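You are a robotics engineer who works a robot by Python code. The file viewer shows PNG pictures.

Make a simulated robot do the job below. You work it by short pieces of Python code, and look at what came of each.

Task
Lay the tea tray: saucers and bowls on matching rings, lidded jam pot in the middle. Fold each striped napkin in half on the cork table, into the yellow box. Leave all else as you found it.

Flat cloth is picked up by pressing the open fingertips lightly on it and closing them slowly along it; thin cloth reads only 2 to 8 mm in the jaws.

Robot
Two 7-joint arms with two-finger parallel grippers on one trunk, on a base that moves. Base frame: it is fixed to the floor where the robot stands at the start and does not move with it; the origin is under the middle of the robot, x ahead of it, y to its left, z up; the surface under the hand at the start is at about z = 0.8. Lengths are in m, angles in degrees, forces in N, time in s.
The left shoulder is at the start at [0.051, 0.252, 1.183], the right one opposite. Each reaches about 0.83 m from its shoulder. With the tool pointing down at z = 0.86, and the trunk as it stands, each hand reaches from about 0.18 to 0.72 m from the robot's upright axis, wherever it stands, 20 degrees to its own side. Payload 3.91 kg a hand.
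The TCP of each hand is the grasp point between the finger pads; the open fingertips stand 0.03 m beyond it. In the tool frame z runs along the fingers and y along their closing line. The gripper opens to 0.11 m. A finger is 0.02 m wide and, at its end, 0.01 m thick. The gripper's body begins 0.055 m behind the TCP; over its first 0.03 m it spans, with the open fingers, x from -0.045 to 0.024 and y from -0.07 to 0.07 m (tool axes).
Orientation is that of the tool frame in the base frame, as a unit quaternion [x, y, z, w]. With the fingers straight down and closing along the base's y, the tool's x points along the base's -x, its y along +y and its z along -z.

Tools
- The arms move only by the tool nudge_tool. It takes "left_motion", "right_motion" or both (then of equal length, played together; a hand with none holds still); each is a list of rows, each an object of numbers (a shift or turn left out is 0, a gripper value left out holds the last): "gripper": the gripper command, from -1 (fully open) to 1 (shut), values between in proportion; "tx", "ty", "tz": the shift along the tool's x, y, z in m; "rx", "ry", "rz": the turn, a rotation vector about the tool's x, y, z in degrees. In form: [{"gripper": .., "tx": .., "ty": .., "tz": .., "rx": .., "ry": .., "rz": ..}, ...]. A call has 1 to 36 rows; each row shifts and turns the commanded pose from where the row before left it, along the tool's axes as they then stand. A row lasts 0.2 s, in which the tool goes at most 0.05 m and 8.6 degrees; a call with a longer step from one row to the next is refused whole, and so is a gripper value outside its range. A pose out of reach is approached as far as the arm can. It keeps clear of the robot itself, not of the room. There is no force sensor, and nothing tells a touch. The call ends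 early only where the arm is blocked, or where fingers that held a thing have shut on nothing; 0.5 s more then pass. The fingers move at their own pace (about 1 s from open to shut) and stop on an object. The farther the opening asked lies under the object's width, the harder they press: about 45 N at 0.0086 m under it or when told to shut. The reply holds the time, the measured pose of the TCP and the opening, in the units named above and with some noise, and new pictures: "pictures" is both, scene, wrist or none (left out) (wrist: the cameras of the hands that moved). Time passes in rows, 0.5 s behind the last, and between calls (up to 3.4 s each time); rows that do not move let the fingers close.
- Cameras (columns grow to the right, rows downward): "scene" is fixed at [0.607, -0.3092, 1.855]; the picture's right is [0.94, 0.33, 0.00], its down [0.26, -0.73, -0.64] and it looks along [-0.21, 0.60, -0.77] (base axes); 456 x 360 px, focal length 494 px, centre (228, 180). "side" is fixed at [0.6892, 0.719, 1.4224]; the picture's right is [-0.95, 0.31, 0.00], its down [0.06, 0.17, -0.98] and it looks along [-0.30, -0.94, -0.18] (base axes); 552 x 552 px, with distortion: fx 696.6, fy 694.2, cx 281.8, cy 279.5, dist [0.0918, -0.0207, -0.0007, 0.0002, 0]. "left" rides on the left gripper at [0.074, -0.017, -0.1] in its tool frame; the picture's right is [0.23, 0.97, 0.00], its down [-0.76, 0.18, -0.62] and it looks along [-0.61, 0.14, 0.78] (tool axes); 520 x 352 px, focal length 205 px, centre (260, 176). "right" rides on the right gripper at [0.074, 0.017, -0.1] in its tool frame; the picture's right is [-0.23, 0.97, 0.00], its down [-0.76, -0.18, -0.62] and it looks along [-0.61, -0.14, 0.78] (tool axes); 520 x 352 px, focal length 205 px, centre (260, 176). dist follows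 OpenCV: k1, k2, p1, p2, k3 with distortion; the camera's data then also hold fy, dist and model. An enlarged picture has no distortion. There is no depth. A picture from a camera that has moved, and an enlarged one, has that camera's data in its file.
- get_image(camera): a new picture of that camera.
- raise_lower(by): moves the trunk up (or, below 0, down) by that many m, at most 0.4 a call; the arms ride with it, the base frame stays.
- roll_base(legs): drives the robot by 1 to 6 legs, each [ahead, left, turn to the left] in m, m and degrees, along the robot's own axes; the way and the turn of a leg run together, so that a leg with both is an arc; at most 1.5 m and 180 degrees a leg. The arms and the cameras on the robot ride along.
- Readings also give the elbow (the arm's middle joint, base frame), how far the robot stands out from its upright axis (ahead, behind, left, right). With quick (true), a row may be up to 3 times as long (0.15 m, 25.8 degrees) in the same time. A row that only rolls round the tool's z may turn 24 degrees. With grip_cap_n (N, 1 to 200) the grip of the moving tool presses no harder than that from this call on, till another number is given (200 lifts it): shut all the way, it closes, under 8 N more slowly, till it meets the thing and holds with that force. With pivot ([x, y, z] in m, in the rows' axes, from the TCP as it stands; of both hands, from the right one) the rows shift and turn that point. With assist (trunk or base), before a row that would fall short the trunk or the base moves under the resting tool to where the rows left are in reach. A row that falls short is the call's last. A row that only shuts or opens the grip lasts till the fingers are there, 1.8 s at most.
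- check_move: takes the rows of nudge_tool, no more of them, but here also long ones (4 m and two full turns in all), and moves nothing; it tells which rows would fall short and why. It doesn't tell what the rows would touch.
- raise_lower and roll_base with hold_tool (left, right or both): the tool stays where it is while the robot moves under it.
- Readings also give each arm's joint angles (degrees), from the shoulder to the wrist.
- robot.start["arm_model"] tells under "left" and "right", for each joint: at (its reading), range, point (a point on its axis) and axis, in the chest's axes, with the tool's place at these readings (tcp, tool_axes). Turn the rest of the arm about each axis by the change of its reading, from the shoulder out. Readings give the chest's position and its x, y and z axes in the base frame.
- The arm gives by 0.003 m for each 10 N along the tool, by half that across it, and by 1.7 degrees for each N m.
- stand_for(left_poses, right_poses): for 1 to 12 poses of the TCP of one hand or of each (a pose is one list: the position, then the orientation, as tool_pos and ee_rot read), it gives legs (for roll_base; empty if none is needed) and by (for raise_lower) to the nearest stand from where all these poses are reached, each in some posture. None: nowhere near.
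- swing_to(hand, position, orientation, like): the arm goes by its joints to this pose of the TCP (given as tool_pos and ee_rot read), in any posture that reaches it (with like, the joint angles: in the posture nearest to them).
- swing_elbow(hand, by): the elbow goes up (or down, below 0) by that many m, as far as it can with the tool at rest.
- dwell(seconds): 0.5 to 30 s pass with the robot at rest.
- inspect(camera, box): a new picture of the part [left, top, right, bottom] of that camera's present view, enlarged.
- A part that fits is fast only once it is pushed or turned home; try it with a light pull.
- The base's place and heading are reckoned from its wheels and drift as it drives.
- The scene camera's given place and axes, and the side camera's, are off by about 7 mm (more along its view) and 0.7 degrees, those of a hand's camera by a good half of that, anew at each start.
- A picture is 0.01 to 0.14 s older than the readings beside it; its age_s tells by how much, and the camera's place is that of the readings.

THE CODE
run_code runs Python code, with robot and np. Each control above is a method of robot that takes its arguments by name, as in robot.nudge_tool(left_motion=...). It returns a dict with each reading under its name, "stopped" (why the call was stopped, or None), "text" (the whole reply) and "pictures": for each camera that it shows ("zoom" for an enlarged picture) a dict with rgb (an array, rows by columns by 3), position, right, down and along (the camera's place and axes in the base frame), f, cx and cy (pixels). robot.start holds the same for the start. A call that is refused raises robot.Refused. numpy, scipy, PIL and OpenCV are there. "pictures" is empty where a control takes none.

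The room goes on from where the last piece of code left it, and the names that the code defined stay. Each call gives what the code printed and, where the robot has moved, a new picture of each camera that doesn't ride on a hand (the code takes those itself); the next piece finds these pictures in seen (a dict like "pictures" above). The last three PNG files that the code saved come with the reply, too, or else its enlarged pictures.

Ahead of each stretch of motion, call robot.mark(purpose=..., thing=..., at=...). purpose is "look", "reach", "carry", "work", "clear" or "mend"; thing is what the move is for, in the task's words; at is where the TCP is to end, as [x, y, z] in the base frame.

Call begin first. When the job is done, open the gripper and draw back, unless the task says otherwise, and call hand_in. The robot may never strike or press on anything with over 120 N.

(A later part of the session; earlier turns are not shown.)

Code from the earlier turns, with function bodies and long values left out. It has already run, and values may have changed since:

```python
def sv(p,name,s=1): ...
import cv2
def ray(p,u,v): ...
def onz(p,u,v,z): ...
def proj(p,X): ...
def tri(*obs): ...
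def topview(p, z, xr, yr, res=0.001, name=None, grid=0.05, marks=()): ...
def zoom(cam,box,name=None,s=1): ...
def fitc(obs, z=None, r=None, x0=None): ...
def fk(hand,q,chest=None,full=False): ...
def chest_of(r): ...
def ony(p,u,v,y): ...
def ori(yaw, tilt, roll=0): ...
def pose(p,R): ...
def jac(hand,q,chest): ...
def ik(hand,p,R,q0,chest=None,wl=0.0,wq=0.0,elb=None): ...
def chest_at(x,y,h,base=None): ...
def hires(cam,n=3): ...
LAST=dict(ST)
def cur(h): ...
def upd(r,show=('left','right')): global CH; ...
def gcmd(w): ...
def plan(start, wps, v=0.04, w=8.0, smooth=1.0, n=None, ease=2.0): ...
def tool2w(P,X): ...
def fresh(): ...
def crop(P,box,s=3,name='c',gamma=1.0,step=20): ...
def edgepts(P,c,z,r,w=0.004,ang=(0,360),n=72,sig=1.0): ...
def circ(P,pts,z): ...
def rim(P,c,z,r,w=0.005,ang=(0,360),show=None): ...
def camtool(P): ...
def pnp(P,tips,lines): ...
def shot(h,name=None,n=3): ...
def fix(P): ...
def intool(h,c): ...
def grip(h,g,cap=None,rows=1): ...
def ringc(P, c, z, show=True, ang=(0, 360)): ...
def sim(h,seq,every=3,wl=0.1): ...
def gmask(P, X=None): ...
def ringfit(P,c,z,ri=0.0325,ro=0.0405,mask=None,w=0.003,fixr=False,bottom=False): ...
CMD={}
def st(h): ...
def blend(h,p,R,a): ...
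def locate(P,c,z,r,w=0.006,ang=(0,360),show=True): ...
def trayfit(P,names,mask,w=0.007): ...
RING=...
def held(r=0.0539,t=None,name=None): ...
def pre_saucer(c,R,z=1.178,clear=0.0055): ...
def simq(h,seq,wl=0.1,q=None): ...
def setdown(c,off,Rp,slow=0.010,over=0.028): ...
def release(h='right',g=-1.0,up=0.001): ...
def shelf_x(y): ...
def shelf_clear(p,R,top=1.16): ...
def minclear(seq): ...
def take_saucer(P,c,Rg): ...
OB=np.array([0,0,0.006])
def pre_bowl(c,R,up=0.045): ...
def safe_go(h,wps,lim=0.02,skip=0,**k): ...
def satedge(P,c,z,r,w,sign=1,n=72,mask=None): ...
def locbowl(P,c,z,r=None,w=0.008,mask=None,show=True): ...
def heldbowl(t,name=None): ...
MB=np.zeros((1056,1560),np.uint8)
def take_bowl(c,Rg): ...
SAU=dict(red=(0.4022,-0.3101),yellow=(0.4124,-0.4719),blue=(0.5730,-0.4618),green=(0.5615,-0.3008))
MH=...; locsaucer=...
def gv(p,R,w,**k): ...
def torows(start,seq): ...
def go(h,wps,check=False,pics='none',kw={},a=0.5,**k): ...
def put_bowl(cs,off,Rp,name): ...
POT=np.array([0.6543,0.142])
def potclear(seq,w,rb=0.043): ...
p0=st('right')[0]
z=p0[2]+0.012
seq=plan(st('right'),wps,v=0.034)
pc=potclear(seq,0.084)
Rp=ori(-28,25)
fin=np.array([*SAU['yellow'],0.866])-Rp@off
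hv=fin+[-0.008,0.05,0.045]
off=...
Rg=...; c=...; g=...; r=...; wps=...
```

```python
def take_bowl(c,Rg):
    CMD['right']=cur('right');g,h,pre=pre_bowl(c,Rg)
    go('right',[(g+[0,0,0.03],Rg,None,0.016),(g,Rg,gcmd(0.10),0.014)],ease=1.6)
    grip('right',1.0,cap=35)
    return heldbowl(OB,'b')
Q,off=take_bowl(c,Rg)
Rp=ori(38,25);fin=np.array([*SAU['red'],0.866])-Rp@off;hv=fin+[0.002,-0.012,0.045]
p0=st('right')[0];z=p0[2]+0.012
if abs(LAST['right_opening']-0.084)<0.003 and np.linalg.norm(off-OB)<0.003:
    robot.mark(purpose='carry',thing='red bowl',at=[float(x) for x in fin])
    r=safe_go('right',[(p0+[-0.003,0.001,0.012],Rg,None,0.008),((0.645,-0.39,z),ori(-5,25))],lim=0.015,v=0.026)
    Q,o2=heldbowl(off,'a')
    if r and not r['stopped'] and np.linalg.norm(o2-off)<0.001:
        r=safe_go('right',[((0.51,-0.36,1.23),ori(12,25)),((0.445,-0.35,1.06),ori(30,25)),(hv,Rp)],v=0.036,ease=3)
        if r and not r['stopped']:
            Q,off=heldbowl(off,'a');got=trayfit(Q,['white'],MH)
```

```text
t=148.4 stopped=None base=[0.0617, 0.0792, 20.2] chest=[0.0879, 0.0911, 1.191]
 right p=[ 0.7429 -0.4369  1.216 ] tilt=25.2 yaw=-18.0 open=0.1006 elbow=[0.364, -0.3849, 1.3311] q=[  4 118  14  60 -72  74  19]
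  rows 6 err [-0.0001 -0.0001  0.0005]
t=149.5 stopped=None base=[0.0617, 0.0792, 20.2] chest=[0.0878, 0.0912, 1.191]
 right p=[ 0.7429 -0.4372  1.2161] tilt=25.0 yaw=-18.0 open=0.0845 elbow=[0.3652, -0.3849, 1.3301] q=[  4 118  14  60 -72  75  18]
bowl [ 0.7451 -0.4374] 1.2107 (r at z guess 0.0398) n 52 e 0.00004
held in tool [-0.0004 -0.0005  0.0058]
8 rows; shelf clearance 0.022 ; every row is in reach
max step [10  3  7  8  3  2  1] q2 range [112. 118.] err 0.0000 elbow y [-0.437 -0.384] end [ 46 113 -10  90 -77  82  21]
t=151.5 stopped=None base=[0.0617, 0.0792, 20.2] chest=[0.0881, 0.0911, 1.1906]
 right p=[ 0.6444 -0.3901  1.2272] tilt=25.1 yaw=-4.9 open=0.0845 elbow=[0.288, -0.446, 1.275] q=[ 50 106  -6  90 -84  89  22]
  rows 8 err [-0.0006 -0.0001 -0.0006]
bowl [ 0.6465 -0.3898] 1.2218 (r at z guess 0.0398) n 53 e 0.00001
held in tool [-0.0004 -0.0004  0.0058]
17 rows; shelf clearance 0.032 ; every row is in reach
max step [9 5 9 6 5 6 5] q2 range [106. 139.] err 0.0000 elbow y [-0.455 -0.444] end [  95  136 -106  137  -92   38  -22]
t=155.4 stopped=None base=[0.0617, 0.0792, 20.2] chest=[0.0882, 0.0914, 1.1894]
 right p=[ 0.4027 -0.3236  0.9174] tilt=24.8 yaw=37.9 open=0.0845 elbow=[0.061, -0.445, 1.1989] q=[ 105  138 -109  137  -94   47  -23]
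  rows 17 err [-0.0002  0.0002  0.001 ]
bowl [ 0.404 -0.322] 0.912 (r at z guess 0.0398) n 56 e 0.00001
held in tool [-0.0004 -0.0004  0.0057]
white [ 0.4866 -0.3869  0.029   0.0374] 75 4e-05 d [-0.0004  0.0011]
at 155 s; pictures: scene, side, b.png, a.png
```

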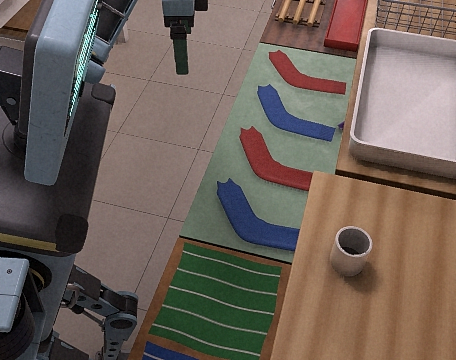

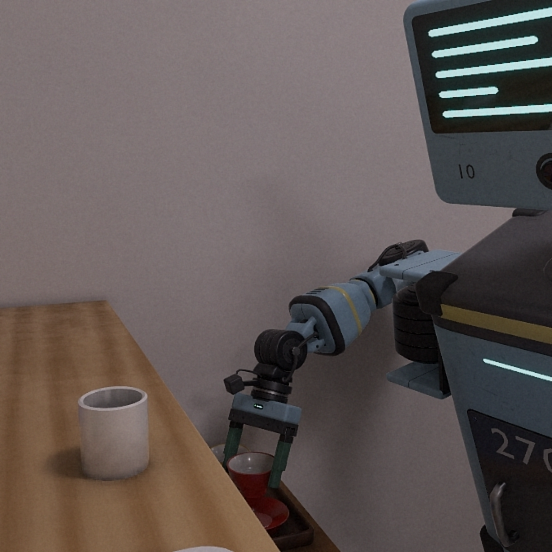

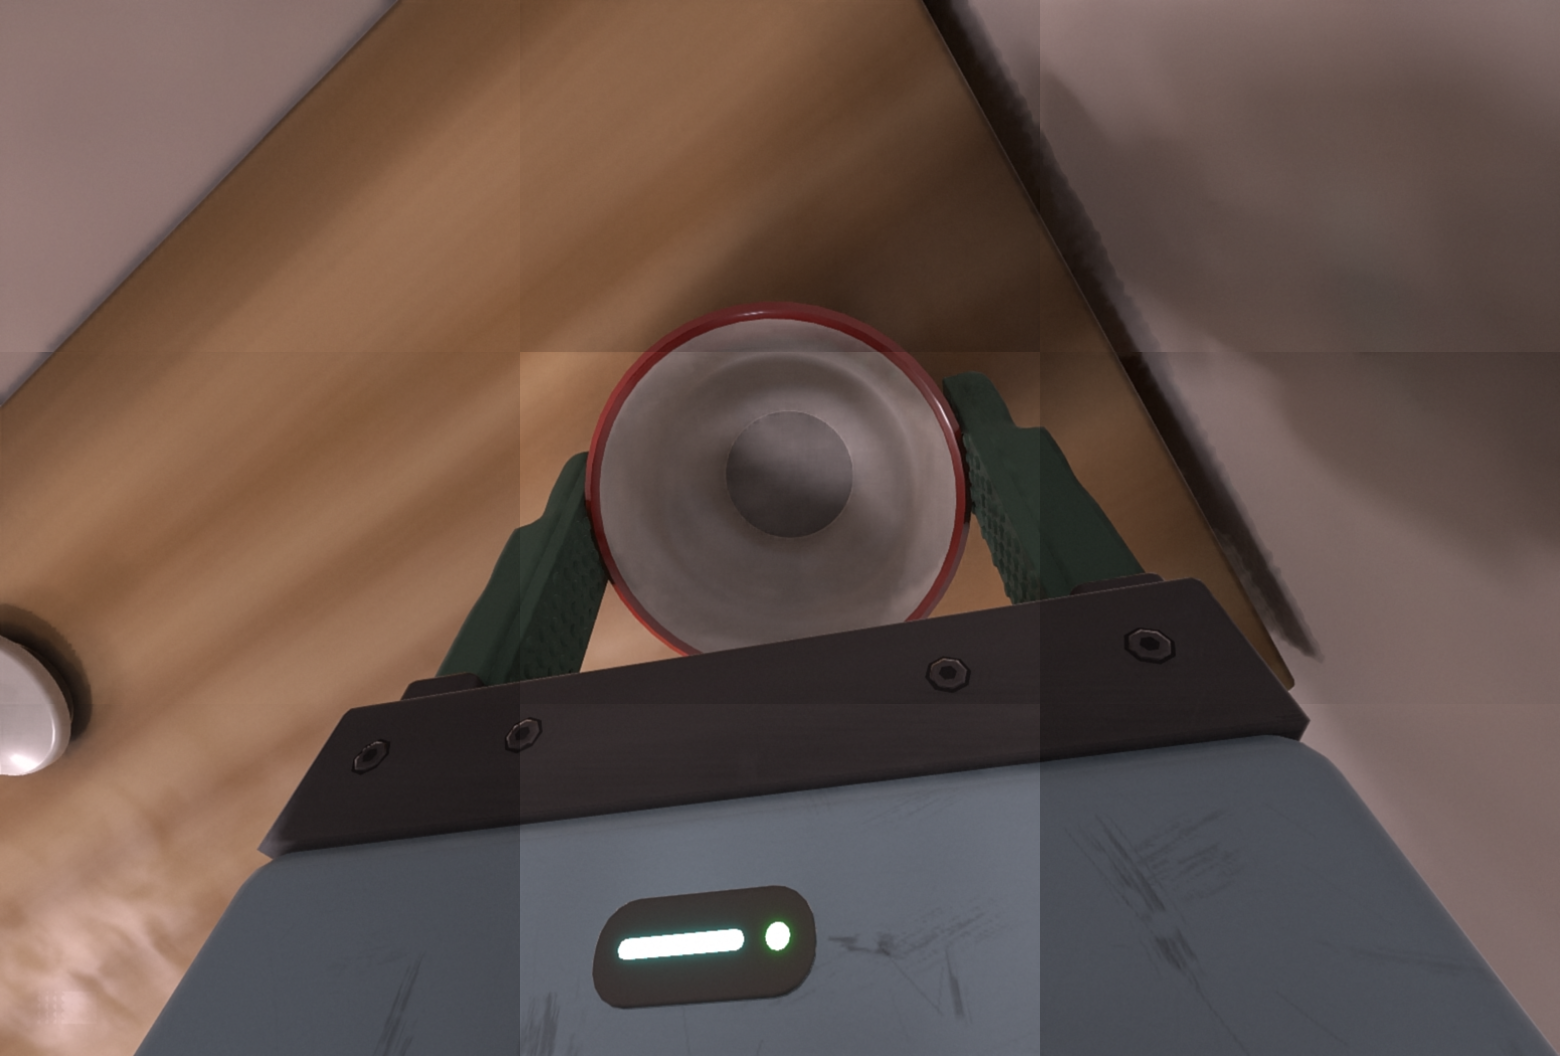

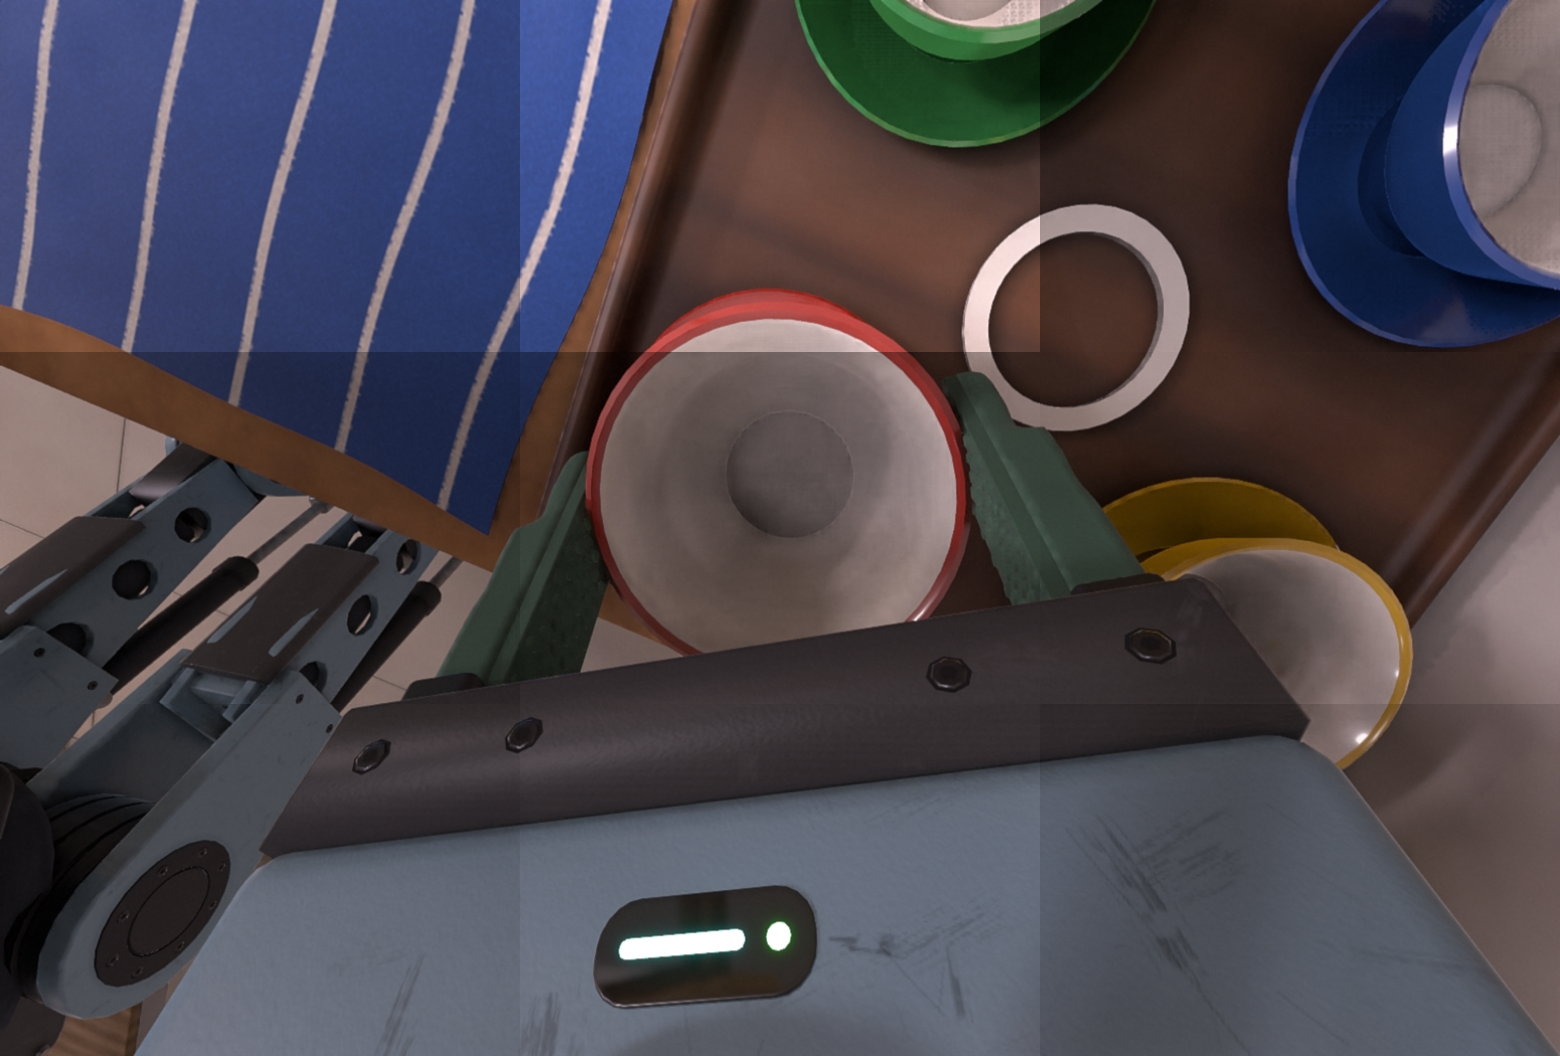

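```python
if put_bowl([0.4010,-0.3113],off,Rp,'red bowl'):
    p,R=st('right')[:2]
    Rg=ori(30,25);OP=np.array([0,0,0.0]);gp=np.array([*POT,1.2205-0.012]);h=np.array([np.cos(np.radians(30)),np.sin(np.radians(30)),0]);pre=gp-0.012*h+[0,0,0.065]
    robot.mark(purpose='reach',thing='jam pot',at=[float(x) for x in gp])
    wps=[(p+[0,0,0.042],R,None,0.02),((0.47,-0.29,0.98),ori(32,20)),((0.485,-0.19,1.10),ori(28,12),gcmd(0.09)),((0.485,-0.03,1.25),ori(30,19)),(pre+[-0.07,-0.05,0.012],ori(30,24)),(pre,Rg,gcmd(0.08),0.025)]
    r=safe_go('right',wps,v=0.045,a=1.0)
    if r:
        Q=shot('right','a')
    Zp=zoom('side',[60,375,170,485],'c',2)
```

```text
t=157.2 stopped=None base=[0.0617, 0.0792, 20.2] chest=[0.0877, 0.0912, 1.1913]
 right p=[ 0.4002 -0.3128  0.8706] tilt=25.3 yaw=37.9 open=0.0845 elbow=[0.0758, -0.4529, 1.182] q=[ 108  135 -121  135 -105   41  -18]
  rows 7 err [ 0.0005  0.0001 -0.0003]
t=157.7 stopped=None base=[0.0617, 0.0792, 20.2] chest=[0.0877, 0.0912, 1.1912]
 right p=[ 0.4001 -0.3129  0.8706] tilt=25.3 yaw=37.9 open=0.1037 elbow=[0.0762, -0.4522, 1.182] q=[ 108  135 -121  135 -105   41  -18]
  rows 1 err [ 0.0004 -0.     -0.0003]
bowl [ 0.4016 -0.3112] 0.8651 (r at z guess 0.0395) n 56 e 0.00001
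22 rows; shelf clearance 0.045 ; every row is in reach
max step [ 8 10 10  8  4 11  9] q2 range [ 30. 135.] err 0.0000 elbow y [-0.47  -0.175] end [138  30 -83  83 -87  95  45]
t=162.7 stopped=None base=[0.0617, 0.0792, 20.2] chest=[0.0883, 0.0913, 1.1904]
 right p=[0.6426 0.1354 1.2743] tilt=25.2 yaw=29.9 open=0.0797 elbow=[0.498, -0.173, 1.314] q=[136  29 -80  83 -89  96  45]
  rows 22 err [-0.0013 -0.0006  0.0008]
at 163 s; pictures: scene, side, b.png, a.png, c.png
```

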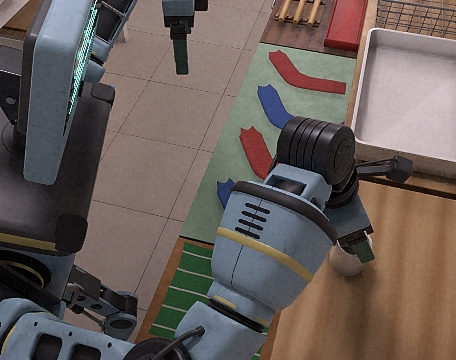

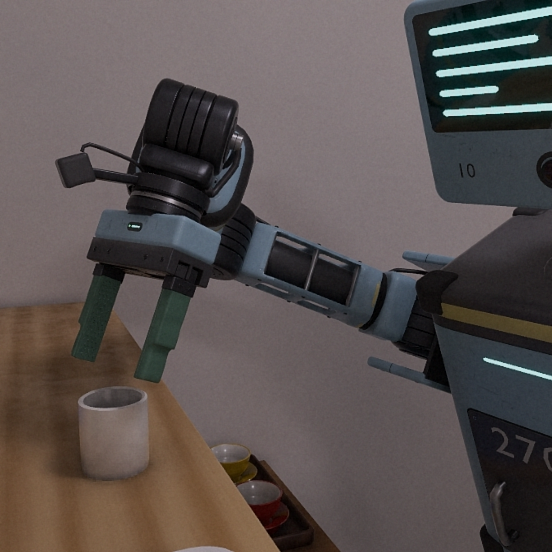

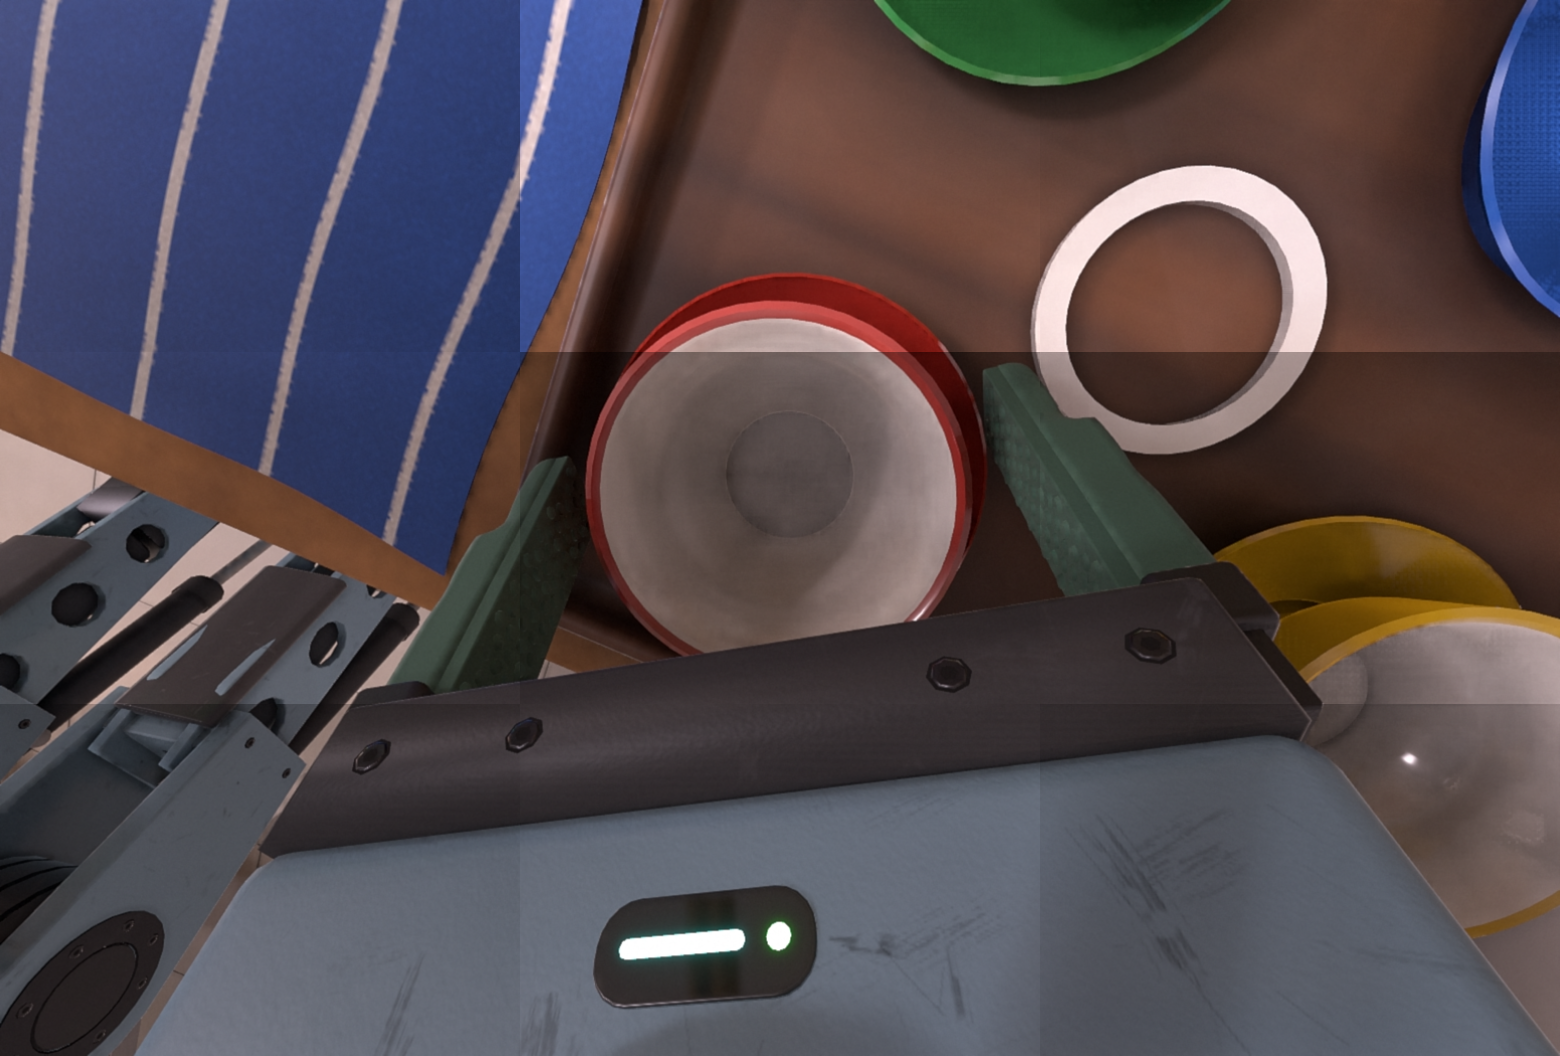

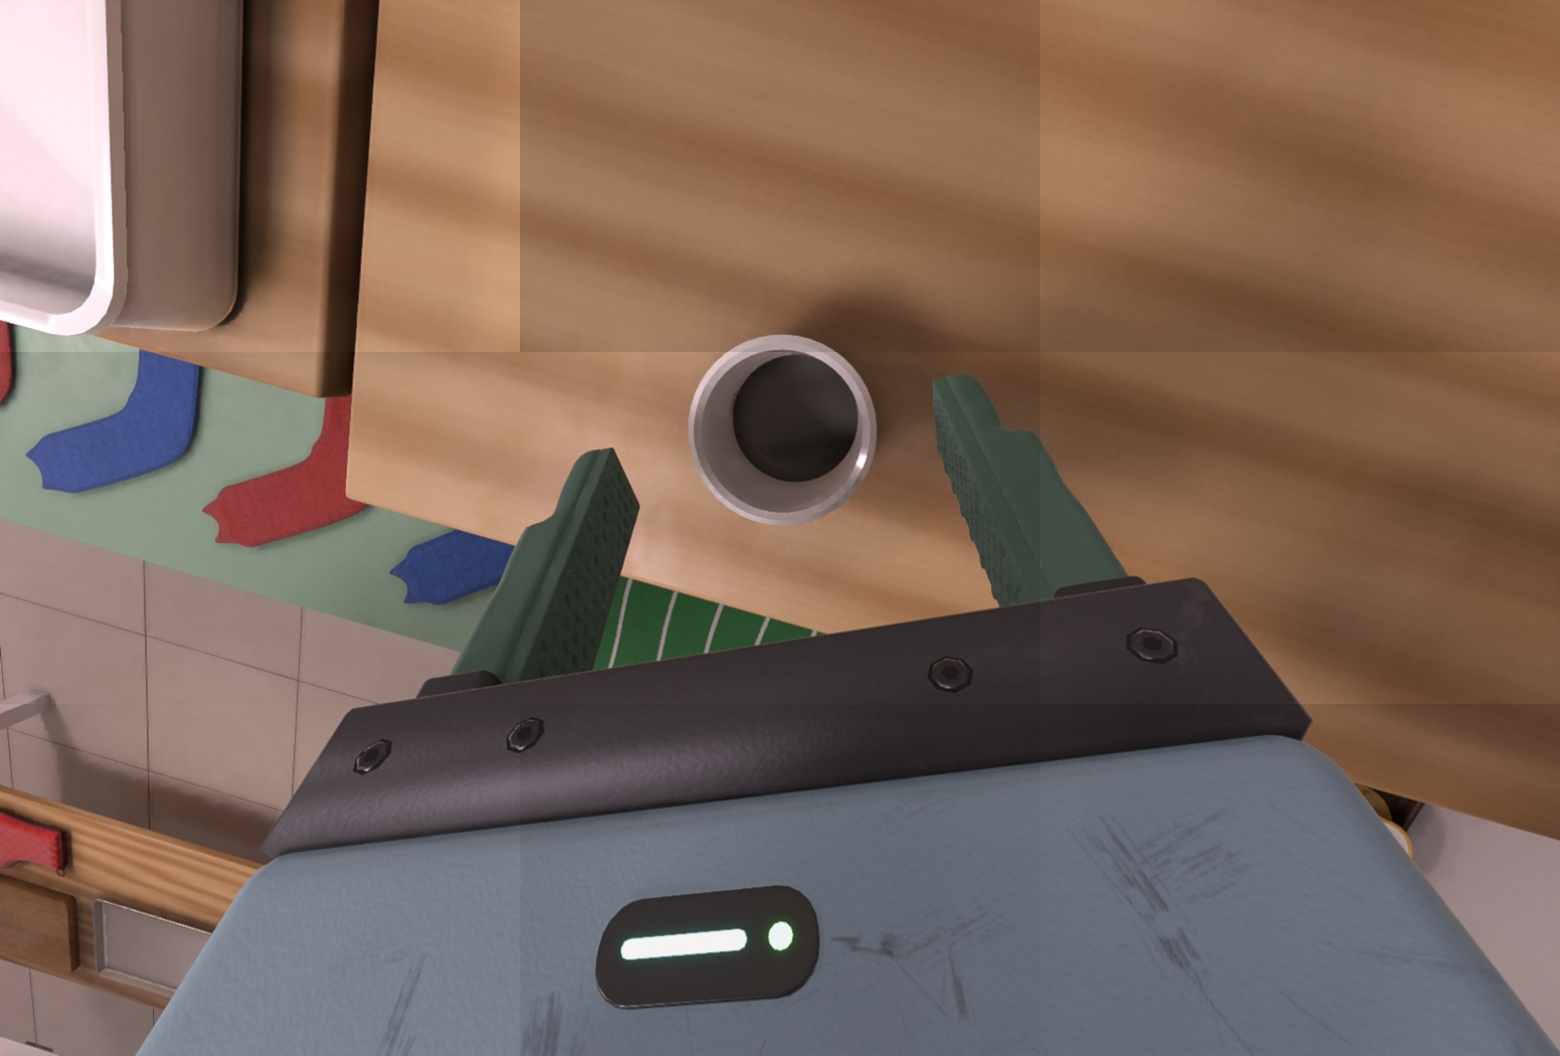

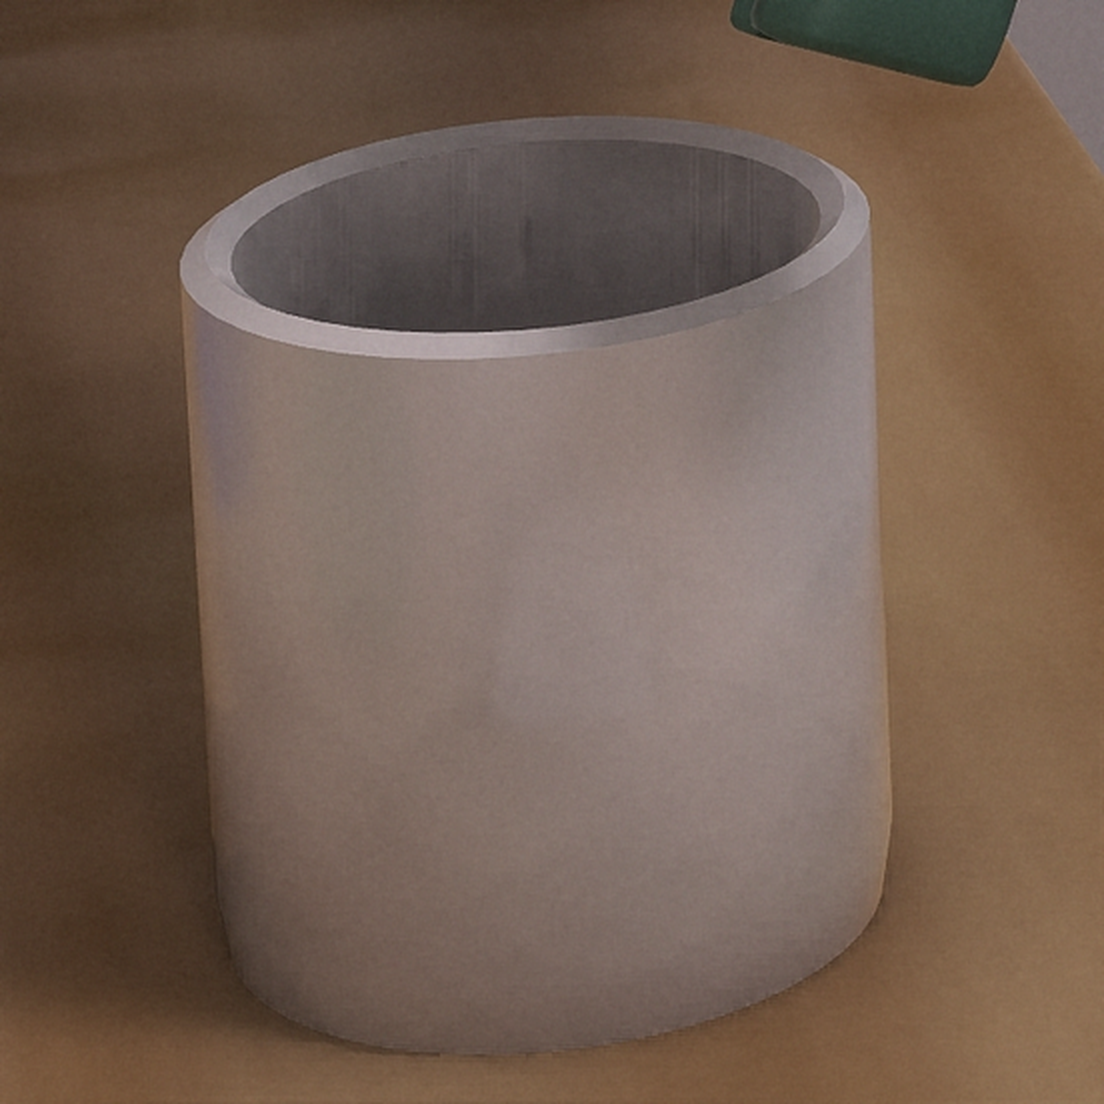

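```python
RP=0.028
c=locbowl(Q,POT,1.2195,r=RP,w=0.005)
print('base',fitc([(Zp,2,[(232,965),(290,1022),(400,1049),(520,1053),(680,1028),(800,980),(870,925)])],z=1.1533))
def heldpot(t,name=None):
    Q=shot('right',name);pp,Rh=cur('right');e=pp+Rh@t
    mk=np.zeros((1056,1560),np.uint8);mk[:,:690]=1;mk[:,870:]=1;mk|=MB
    pts=np.array([u for u in edgepts(Q,e[:2],e[2],RP,0.0015,n=120) if not mk[int(u[1]),int(u[0])]])
    q,ok,er=circ(Q,pts,e[2]);cz=Q['position'][2];z2=cz-(cz-e[2])*RP/q[2];q2,ok,er=circ(Q,pts[ok],z2)
    o=intool('right',[q2[0],q2[1],z2]);print('pot',q2,z2,len(ok),er,'in tool',o);return Q,o
CMD['right']=cur('right');gp=c-[0,0,0.011]
go('right',[(gp+[0,0,0.04],Rg,None,0.016),(gp,Rg,gcmd(0.072),0.014)],ease=1.6)
Q=shot('right');c2=locbowl(Q,c[:2],c[2],r=RP,w=0.004,mask=MB);o=intool('right',c2);print(o)
grip('right',1.0,cap=35)
Q,off=heldpot(o,'a')
```

```text
bowl [0.6547 0.1432] 1.2199 (r at z guess 0.0281) n 72 e 0.00005
base (array([0.6511, 0.1361, 1.1533, 0.0277]), 9e-05)
t=164.4 stopped=None base=[0.0617, 0.0792, 20.2] chest=[0.0881, 0.0912, 1.1897]
 right p=[0.6546 0.1434 1.2093] tilt=24.8 yaw=30.4 open=0.0725 elbow=[0.508, -0.179, 1.2848] q=[131  31 -83  88 -92  90  47]
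  rows 7 err [-0.0001  0.0002  0.0004]
bowl [0.6544 0.1433] 1.2189 (r at z guess 0.0278) n 54 e 0.00010
[ 0.0038  0.     -0.0088]
t=165.5 stopped=None base=[0.0617, 0.0792, 20.2] chest=[0.0881, 0.0913, 1.1897]
 right p=[0.6546 0.1436 1.2092] tilt=24.8 yaw=30.5 open=0.0552 elbow=[0.508, -0.179, 1.2848] q=[131  31 -83  88 -92  90  47]
pot [0.6542 0.1437 0.028 ] 1.2193201153258704 28 1.3332744581727451e-05 in tool [ 0.004  -0.0003 -0.0093]
at 166 s; pictures: scene, side, a.png
```

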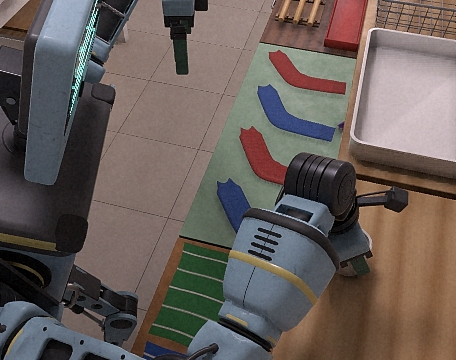

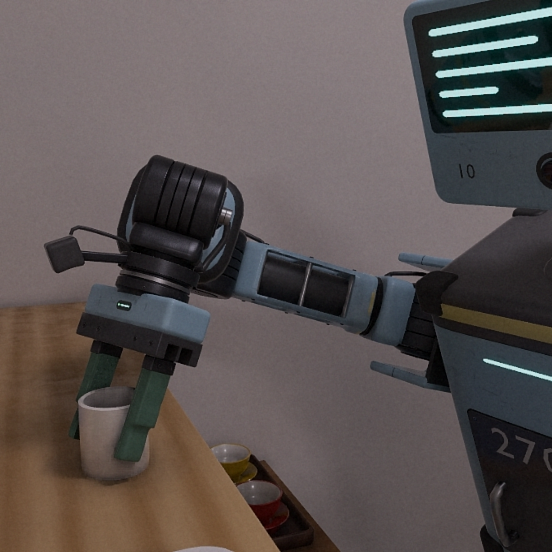

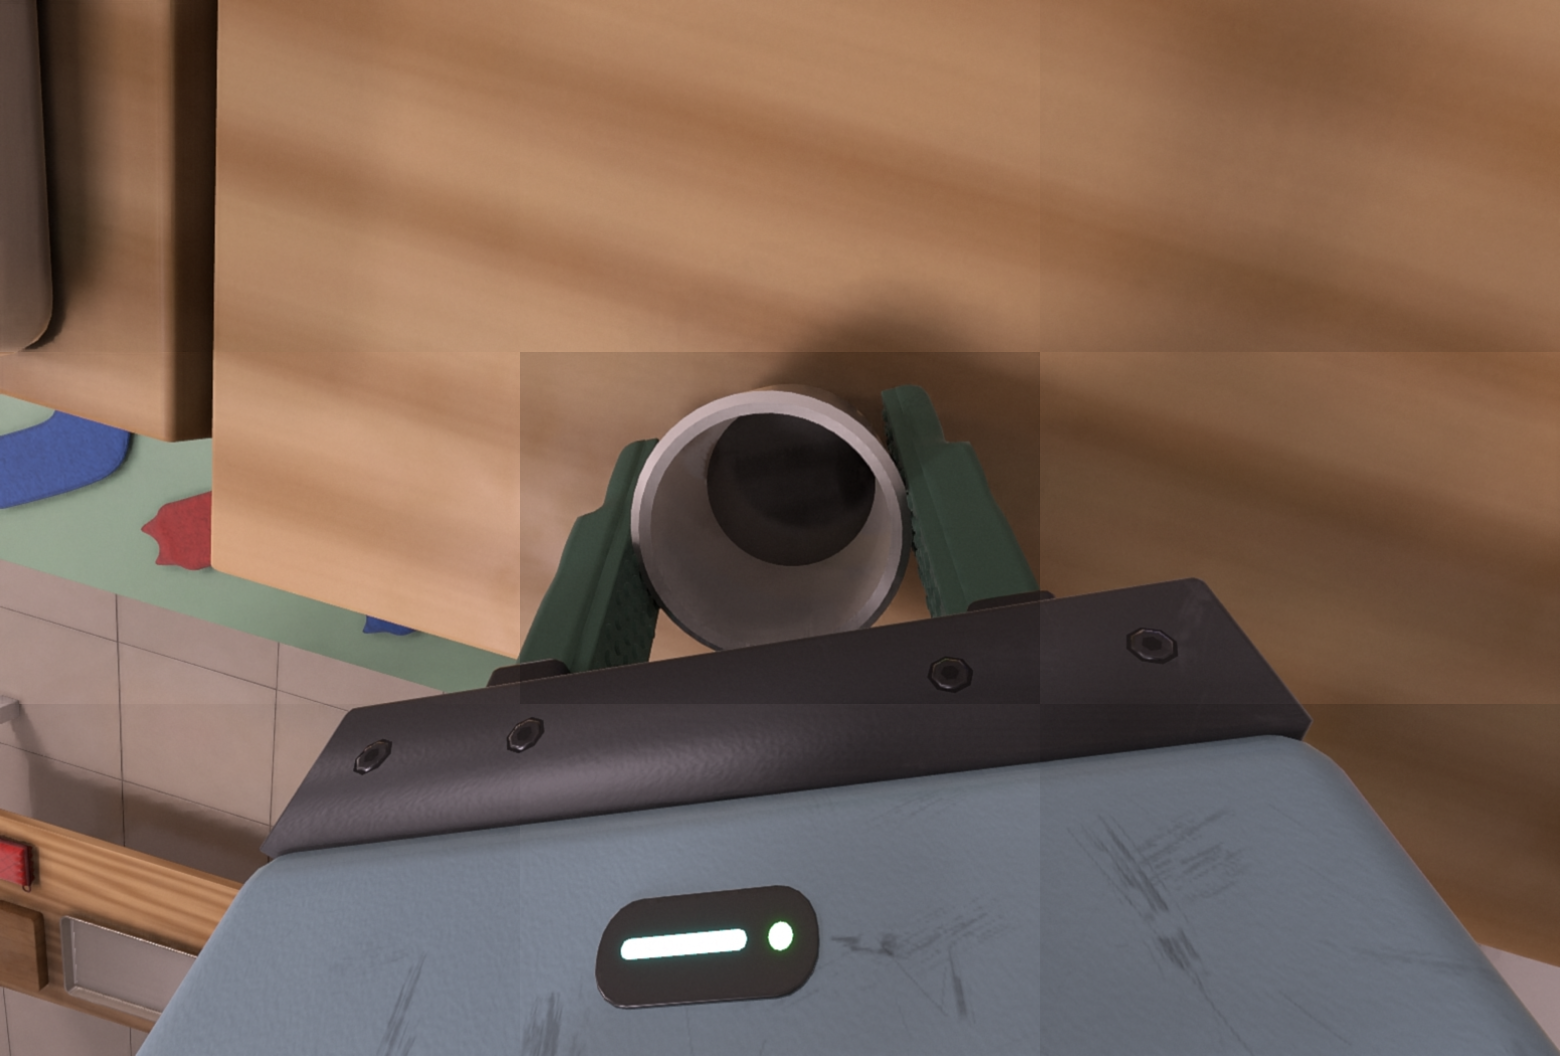

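```python
pp,Rh=cur('right');down_t=Rh.T@np.array([0,0,-0.0618]);TILT=np.degrees(np.arccos(-Rh[2,2]));print(down_t,TILT)
Rp=ori(4,25);RING['white']=(0.4868,-0.3868)
fin=np.array([*RING['white'],0.808])-Rp@(off+down_t);hv=fin+[-0.05,-0.003,0.075];print(fin,hv)
p0=st('right')[0];z=p0[2]+0.012
robot.mark(purpose='carry',thing='jam pot',at=[float(x) for x in fin])
r=safe_go('right',[(p0+[0,-0.004,0.012],Rg,None,0.008),((0.655,-0.05,z),ori(20,25)),((0.64,-0.25,z),ori(10,25))],lim=0.012,v=0.034)
Q,o2=heldpot(off,'b')
if r and not r['stopped'] and np.linalg.norm(o2-off)<0.0015:
    r=safe_go('right',[((0.515,-0.33,1.222),ori(6,25)),((0.46,-0.38,1.06),Rp),(hv,Rp)],v=0.034,ease=3)
    if r and not r['stopped']:
        Q,o3=heldpot(off,'a')
        MP=MB.copy();cv2.circle(MP,(772,522),150,1,-1);cv2.fillPoly(MP,[np.array([(490,690),(570,510),(630,430),(875,375),(930,378),(980,440),(1060,595)],np.int32)],1)
        got=trayfit(Q,['white'],MP)
```

```text
[-0.0259 -0.0001  0.0561] 24.773060048965878
[ 0.4869 -0.3871  0.8597] [ 0.4369 -0.3901  0.9347]
16 rows; shelf clearance 0.015 ; every row is in reach
max step [1 5 2 4 1 1 3] q2 range [31. 83.] err 0.0000 elbow y [-0.423 -0.18 ] end [135  83 -76 104 -92 103  30]
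t=169.1 stopped=None base=[0.0617, 0.0792, 20.2] chest=[0.0876, 0.0913, 1.192]
 right p=[ 0.6396 -0.2509  1.2191] tilt=25.0 yaw=10.1 open=0.0552 elbow=[0.362, -0.425, 1.216] q=[132  83 -75 104 -92 102  30]
  rows 16 err [-0.0004 -0.0009 -0.002 ]
pot [ 0.6392 -0.2507  0.028 ] 1.229453604495634 28 1.7676148270471745e-05 in tool [ 0.0041 -0.0003 -0.0095]
17 rows; shelf clearance 0.025 ; every row is in reach
max step [3 6 6 4 4 7 2] q2 range [ 83. 138.] err 0.0000 elbow y [-0.473 -0.425] end [ 106  137 -105  132 -106   49   15]
t=172.9 stopped=None base=[0.0617, 0.0792, 20.2] chest=[0.088, 0.0911, 1.1901]
 right p=[ 0.4373 -0.39    0.9335] tilt=25.1 yaw=4.3 open=0.0552 elbow=[0.052, -0.4361, 1.1251] q=[ 123  141 -109  132 -108   63   10]
  rows 17 err [ 0.0004  0.0001 -0.0012]
pot [ 0.437  -0.3897  0.028 ] 0.9436938551420081 28 2.389801719006497e-05 in tool [ 0.0041 -0.0004 -0.0093]
white [ 0.4863 -0.3862  0.0287  0.0373] 85 4e-05 d [-0.0005  0.0006]
at 173 s; pictures: scene, side, b.png, a.png
```

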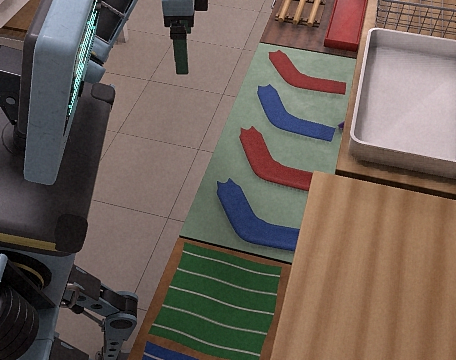

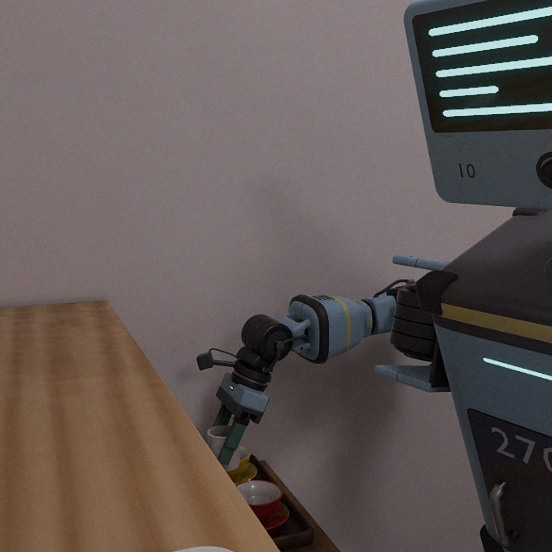

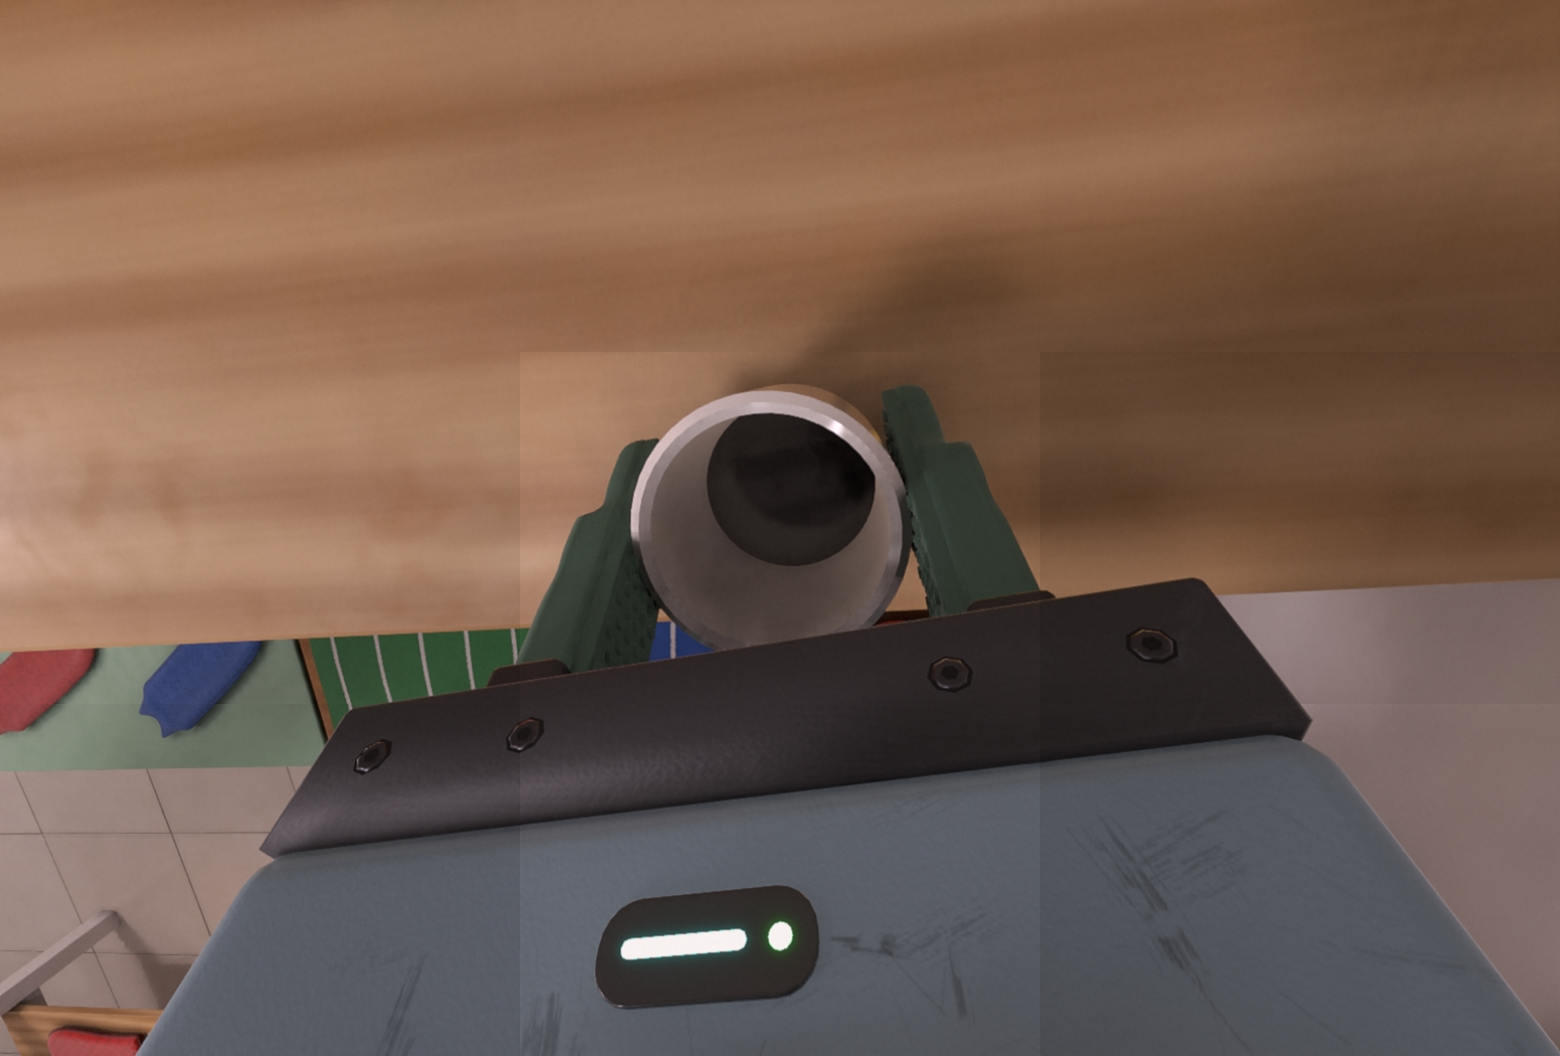

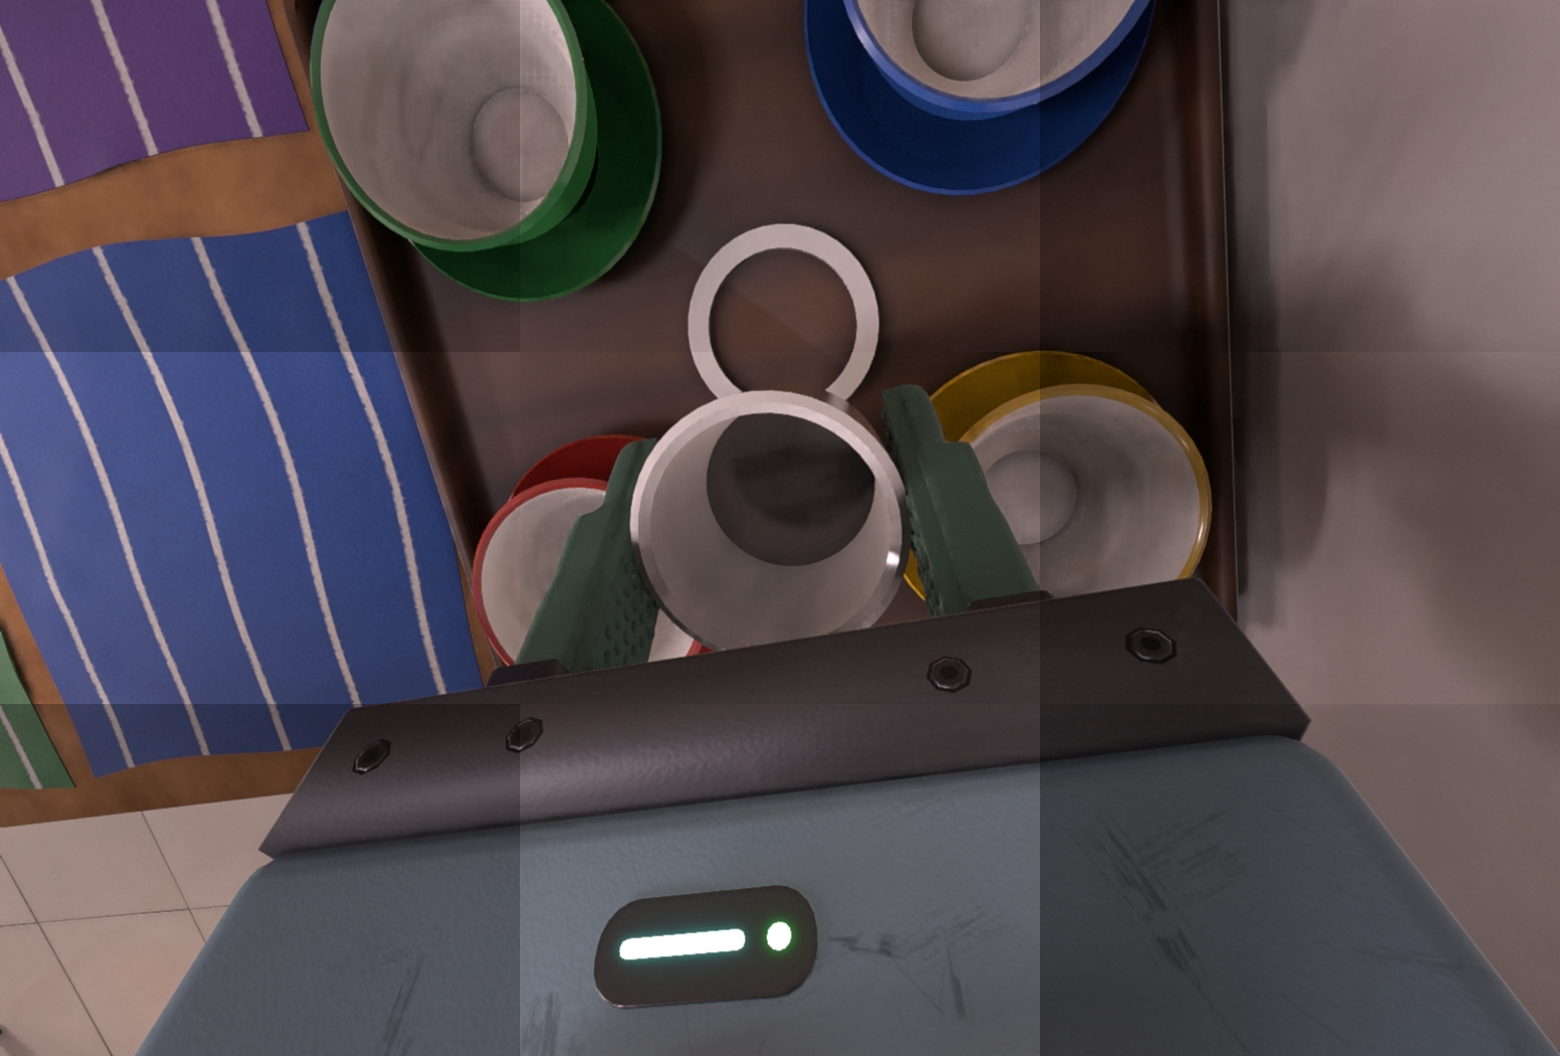

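```python
CMD['right']=cur('right');g=np.array([0.4865,-0.3862,0.8075])-Rp@(off+down_t)
go('right',[(g+[-0.004,0,0.05],Rp,None,0.022),(g+[0,0,0.011],Rp,None,0.016),(g,Rp,None,0.004)],ease=1.6,a=0.0)
Q,o3=heldpot(off,'a')
```

```text
t=175.2 stopped=None base=[0.0617, 0.0792, 20.2] chest=[0.0884, 0.0913, 1.189]
 right p=[ 0.4864 -0.3866  0.8593] tilt=25.1 yaw=3.8 open=0.0552 elbow=[0.12, -0.4599, 1.1259] q=[ 124  128 -124  122 -119   50   19]
  rows 10 err [-0.0002 -0.0001  0.0001]
pot [ 0.4862 -0.3862  0.0279] 0.8698012192578282 18 4.061192287230404e-05 in tool [ 0.0043 -0.0004 -0.0096]
at 175 s; pictures: scene, side, a.png
```

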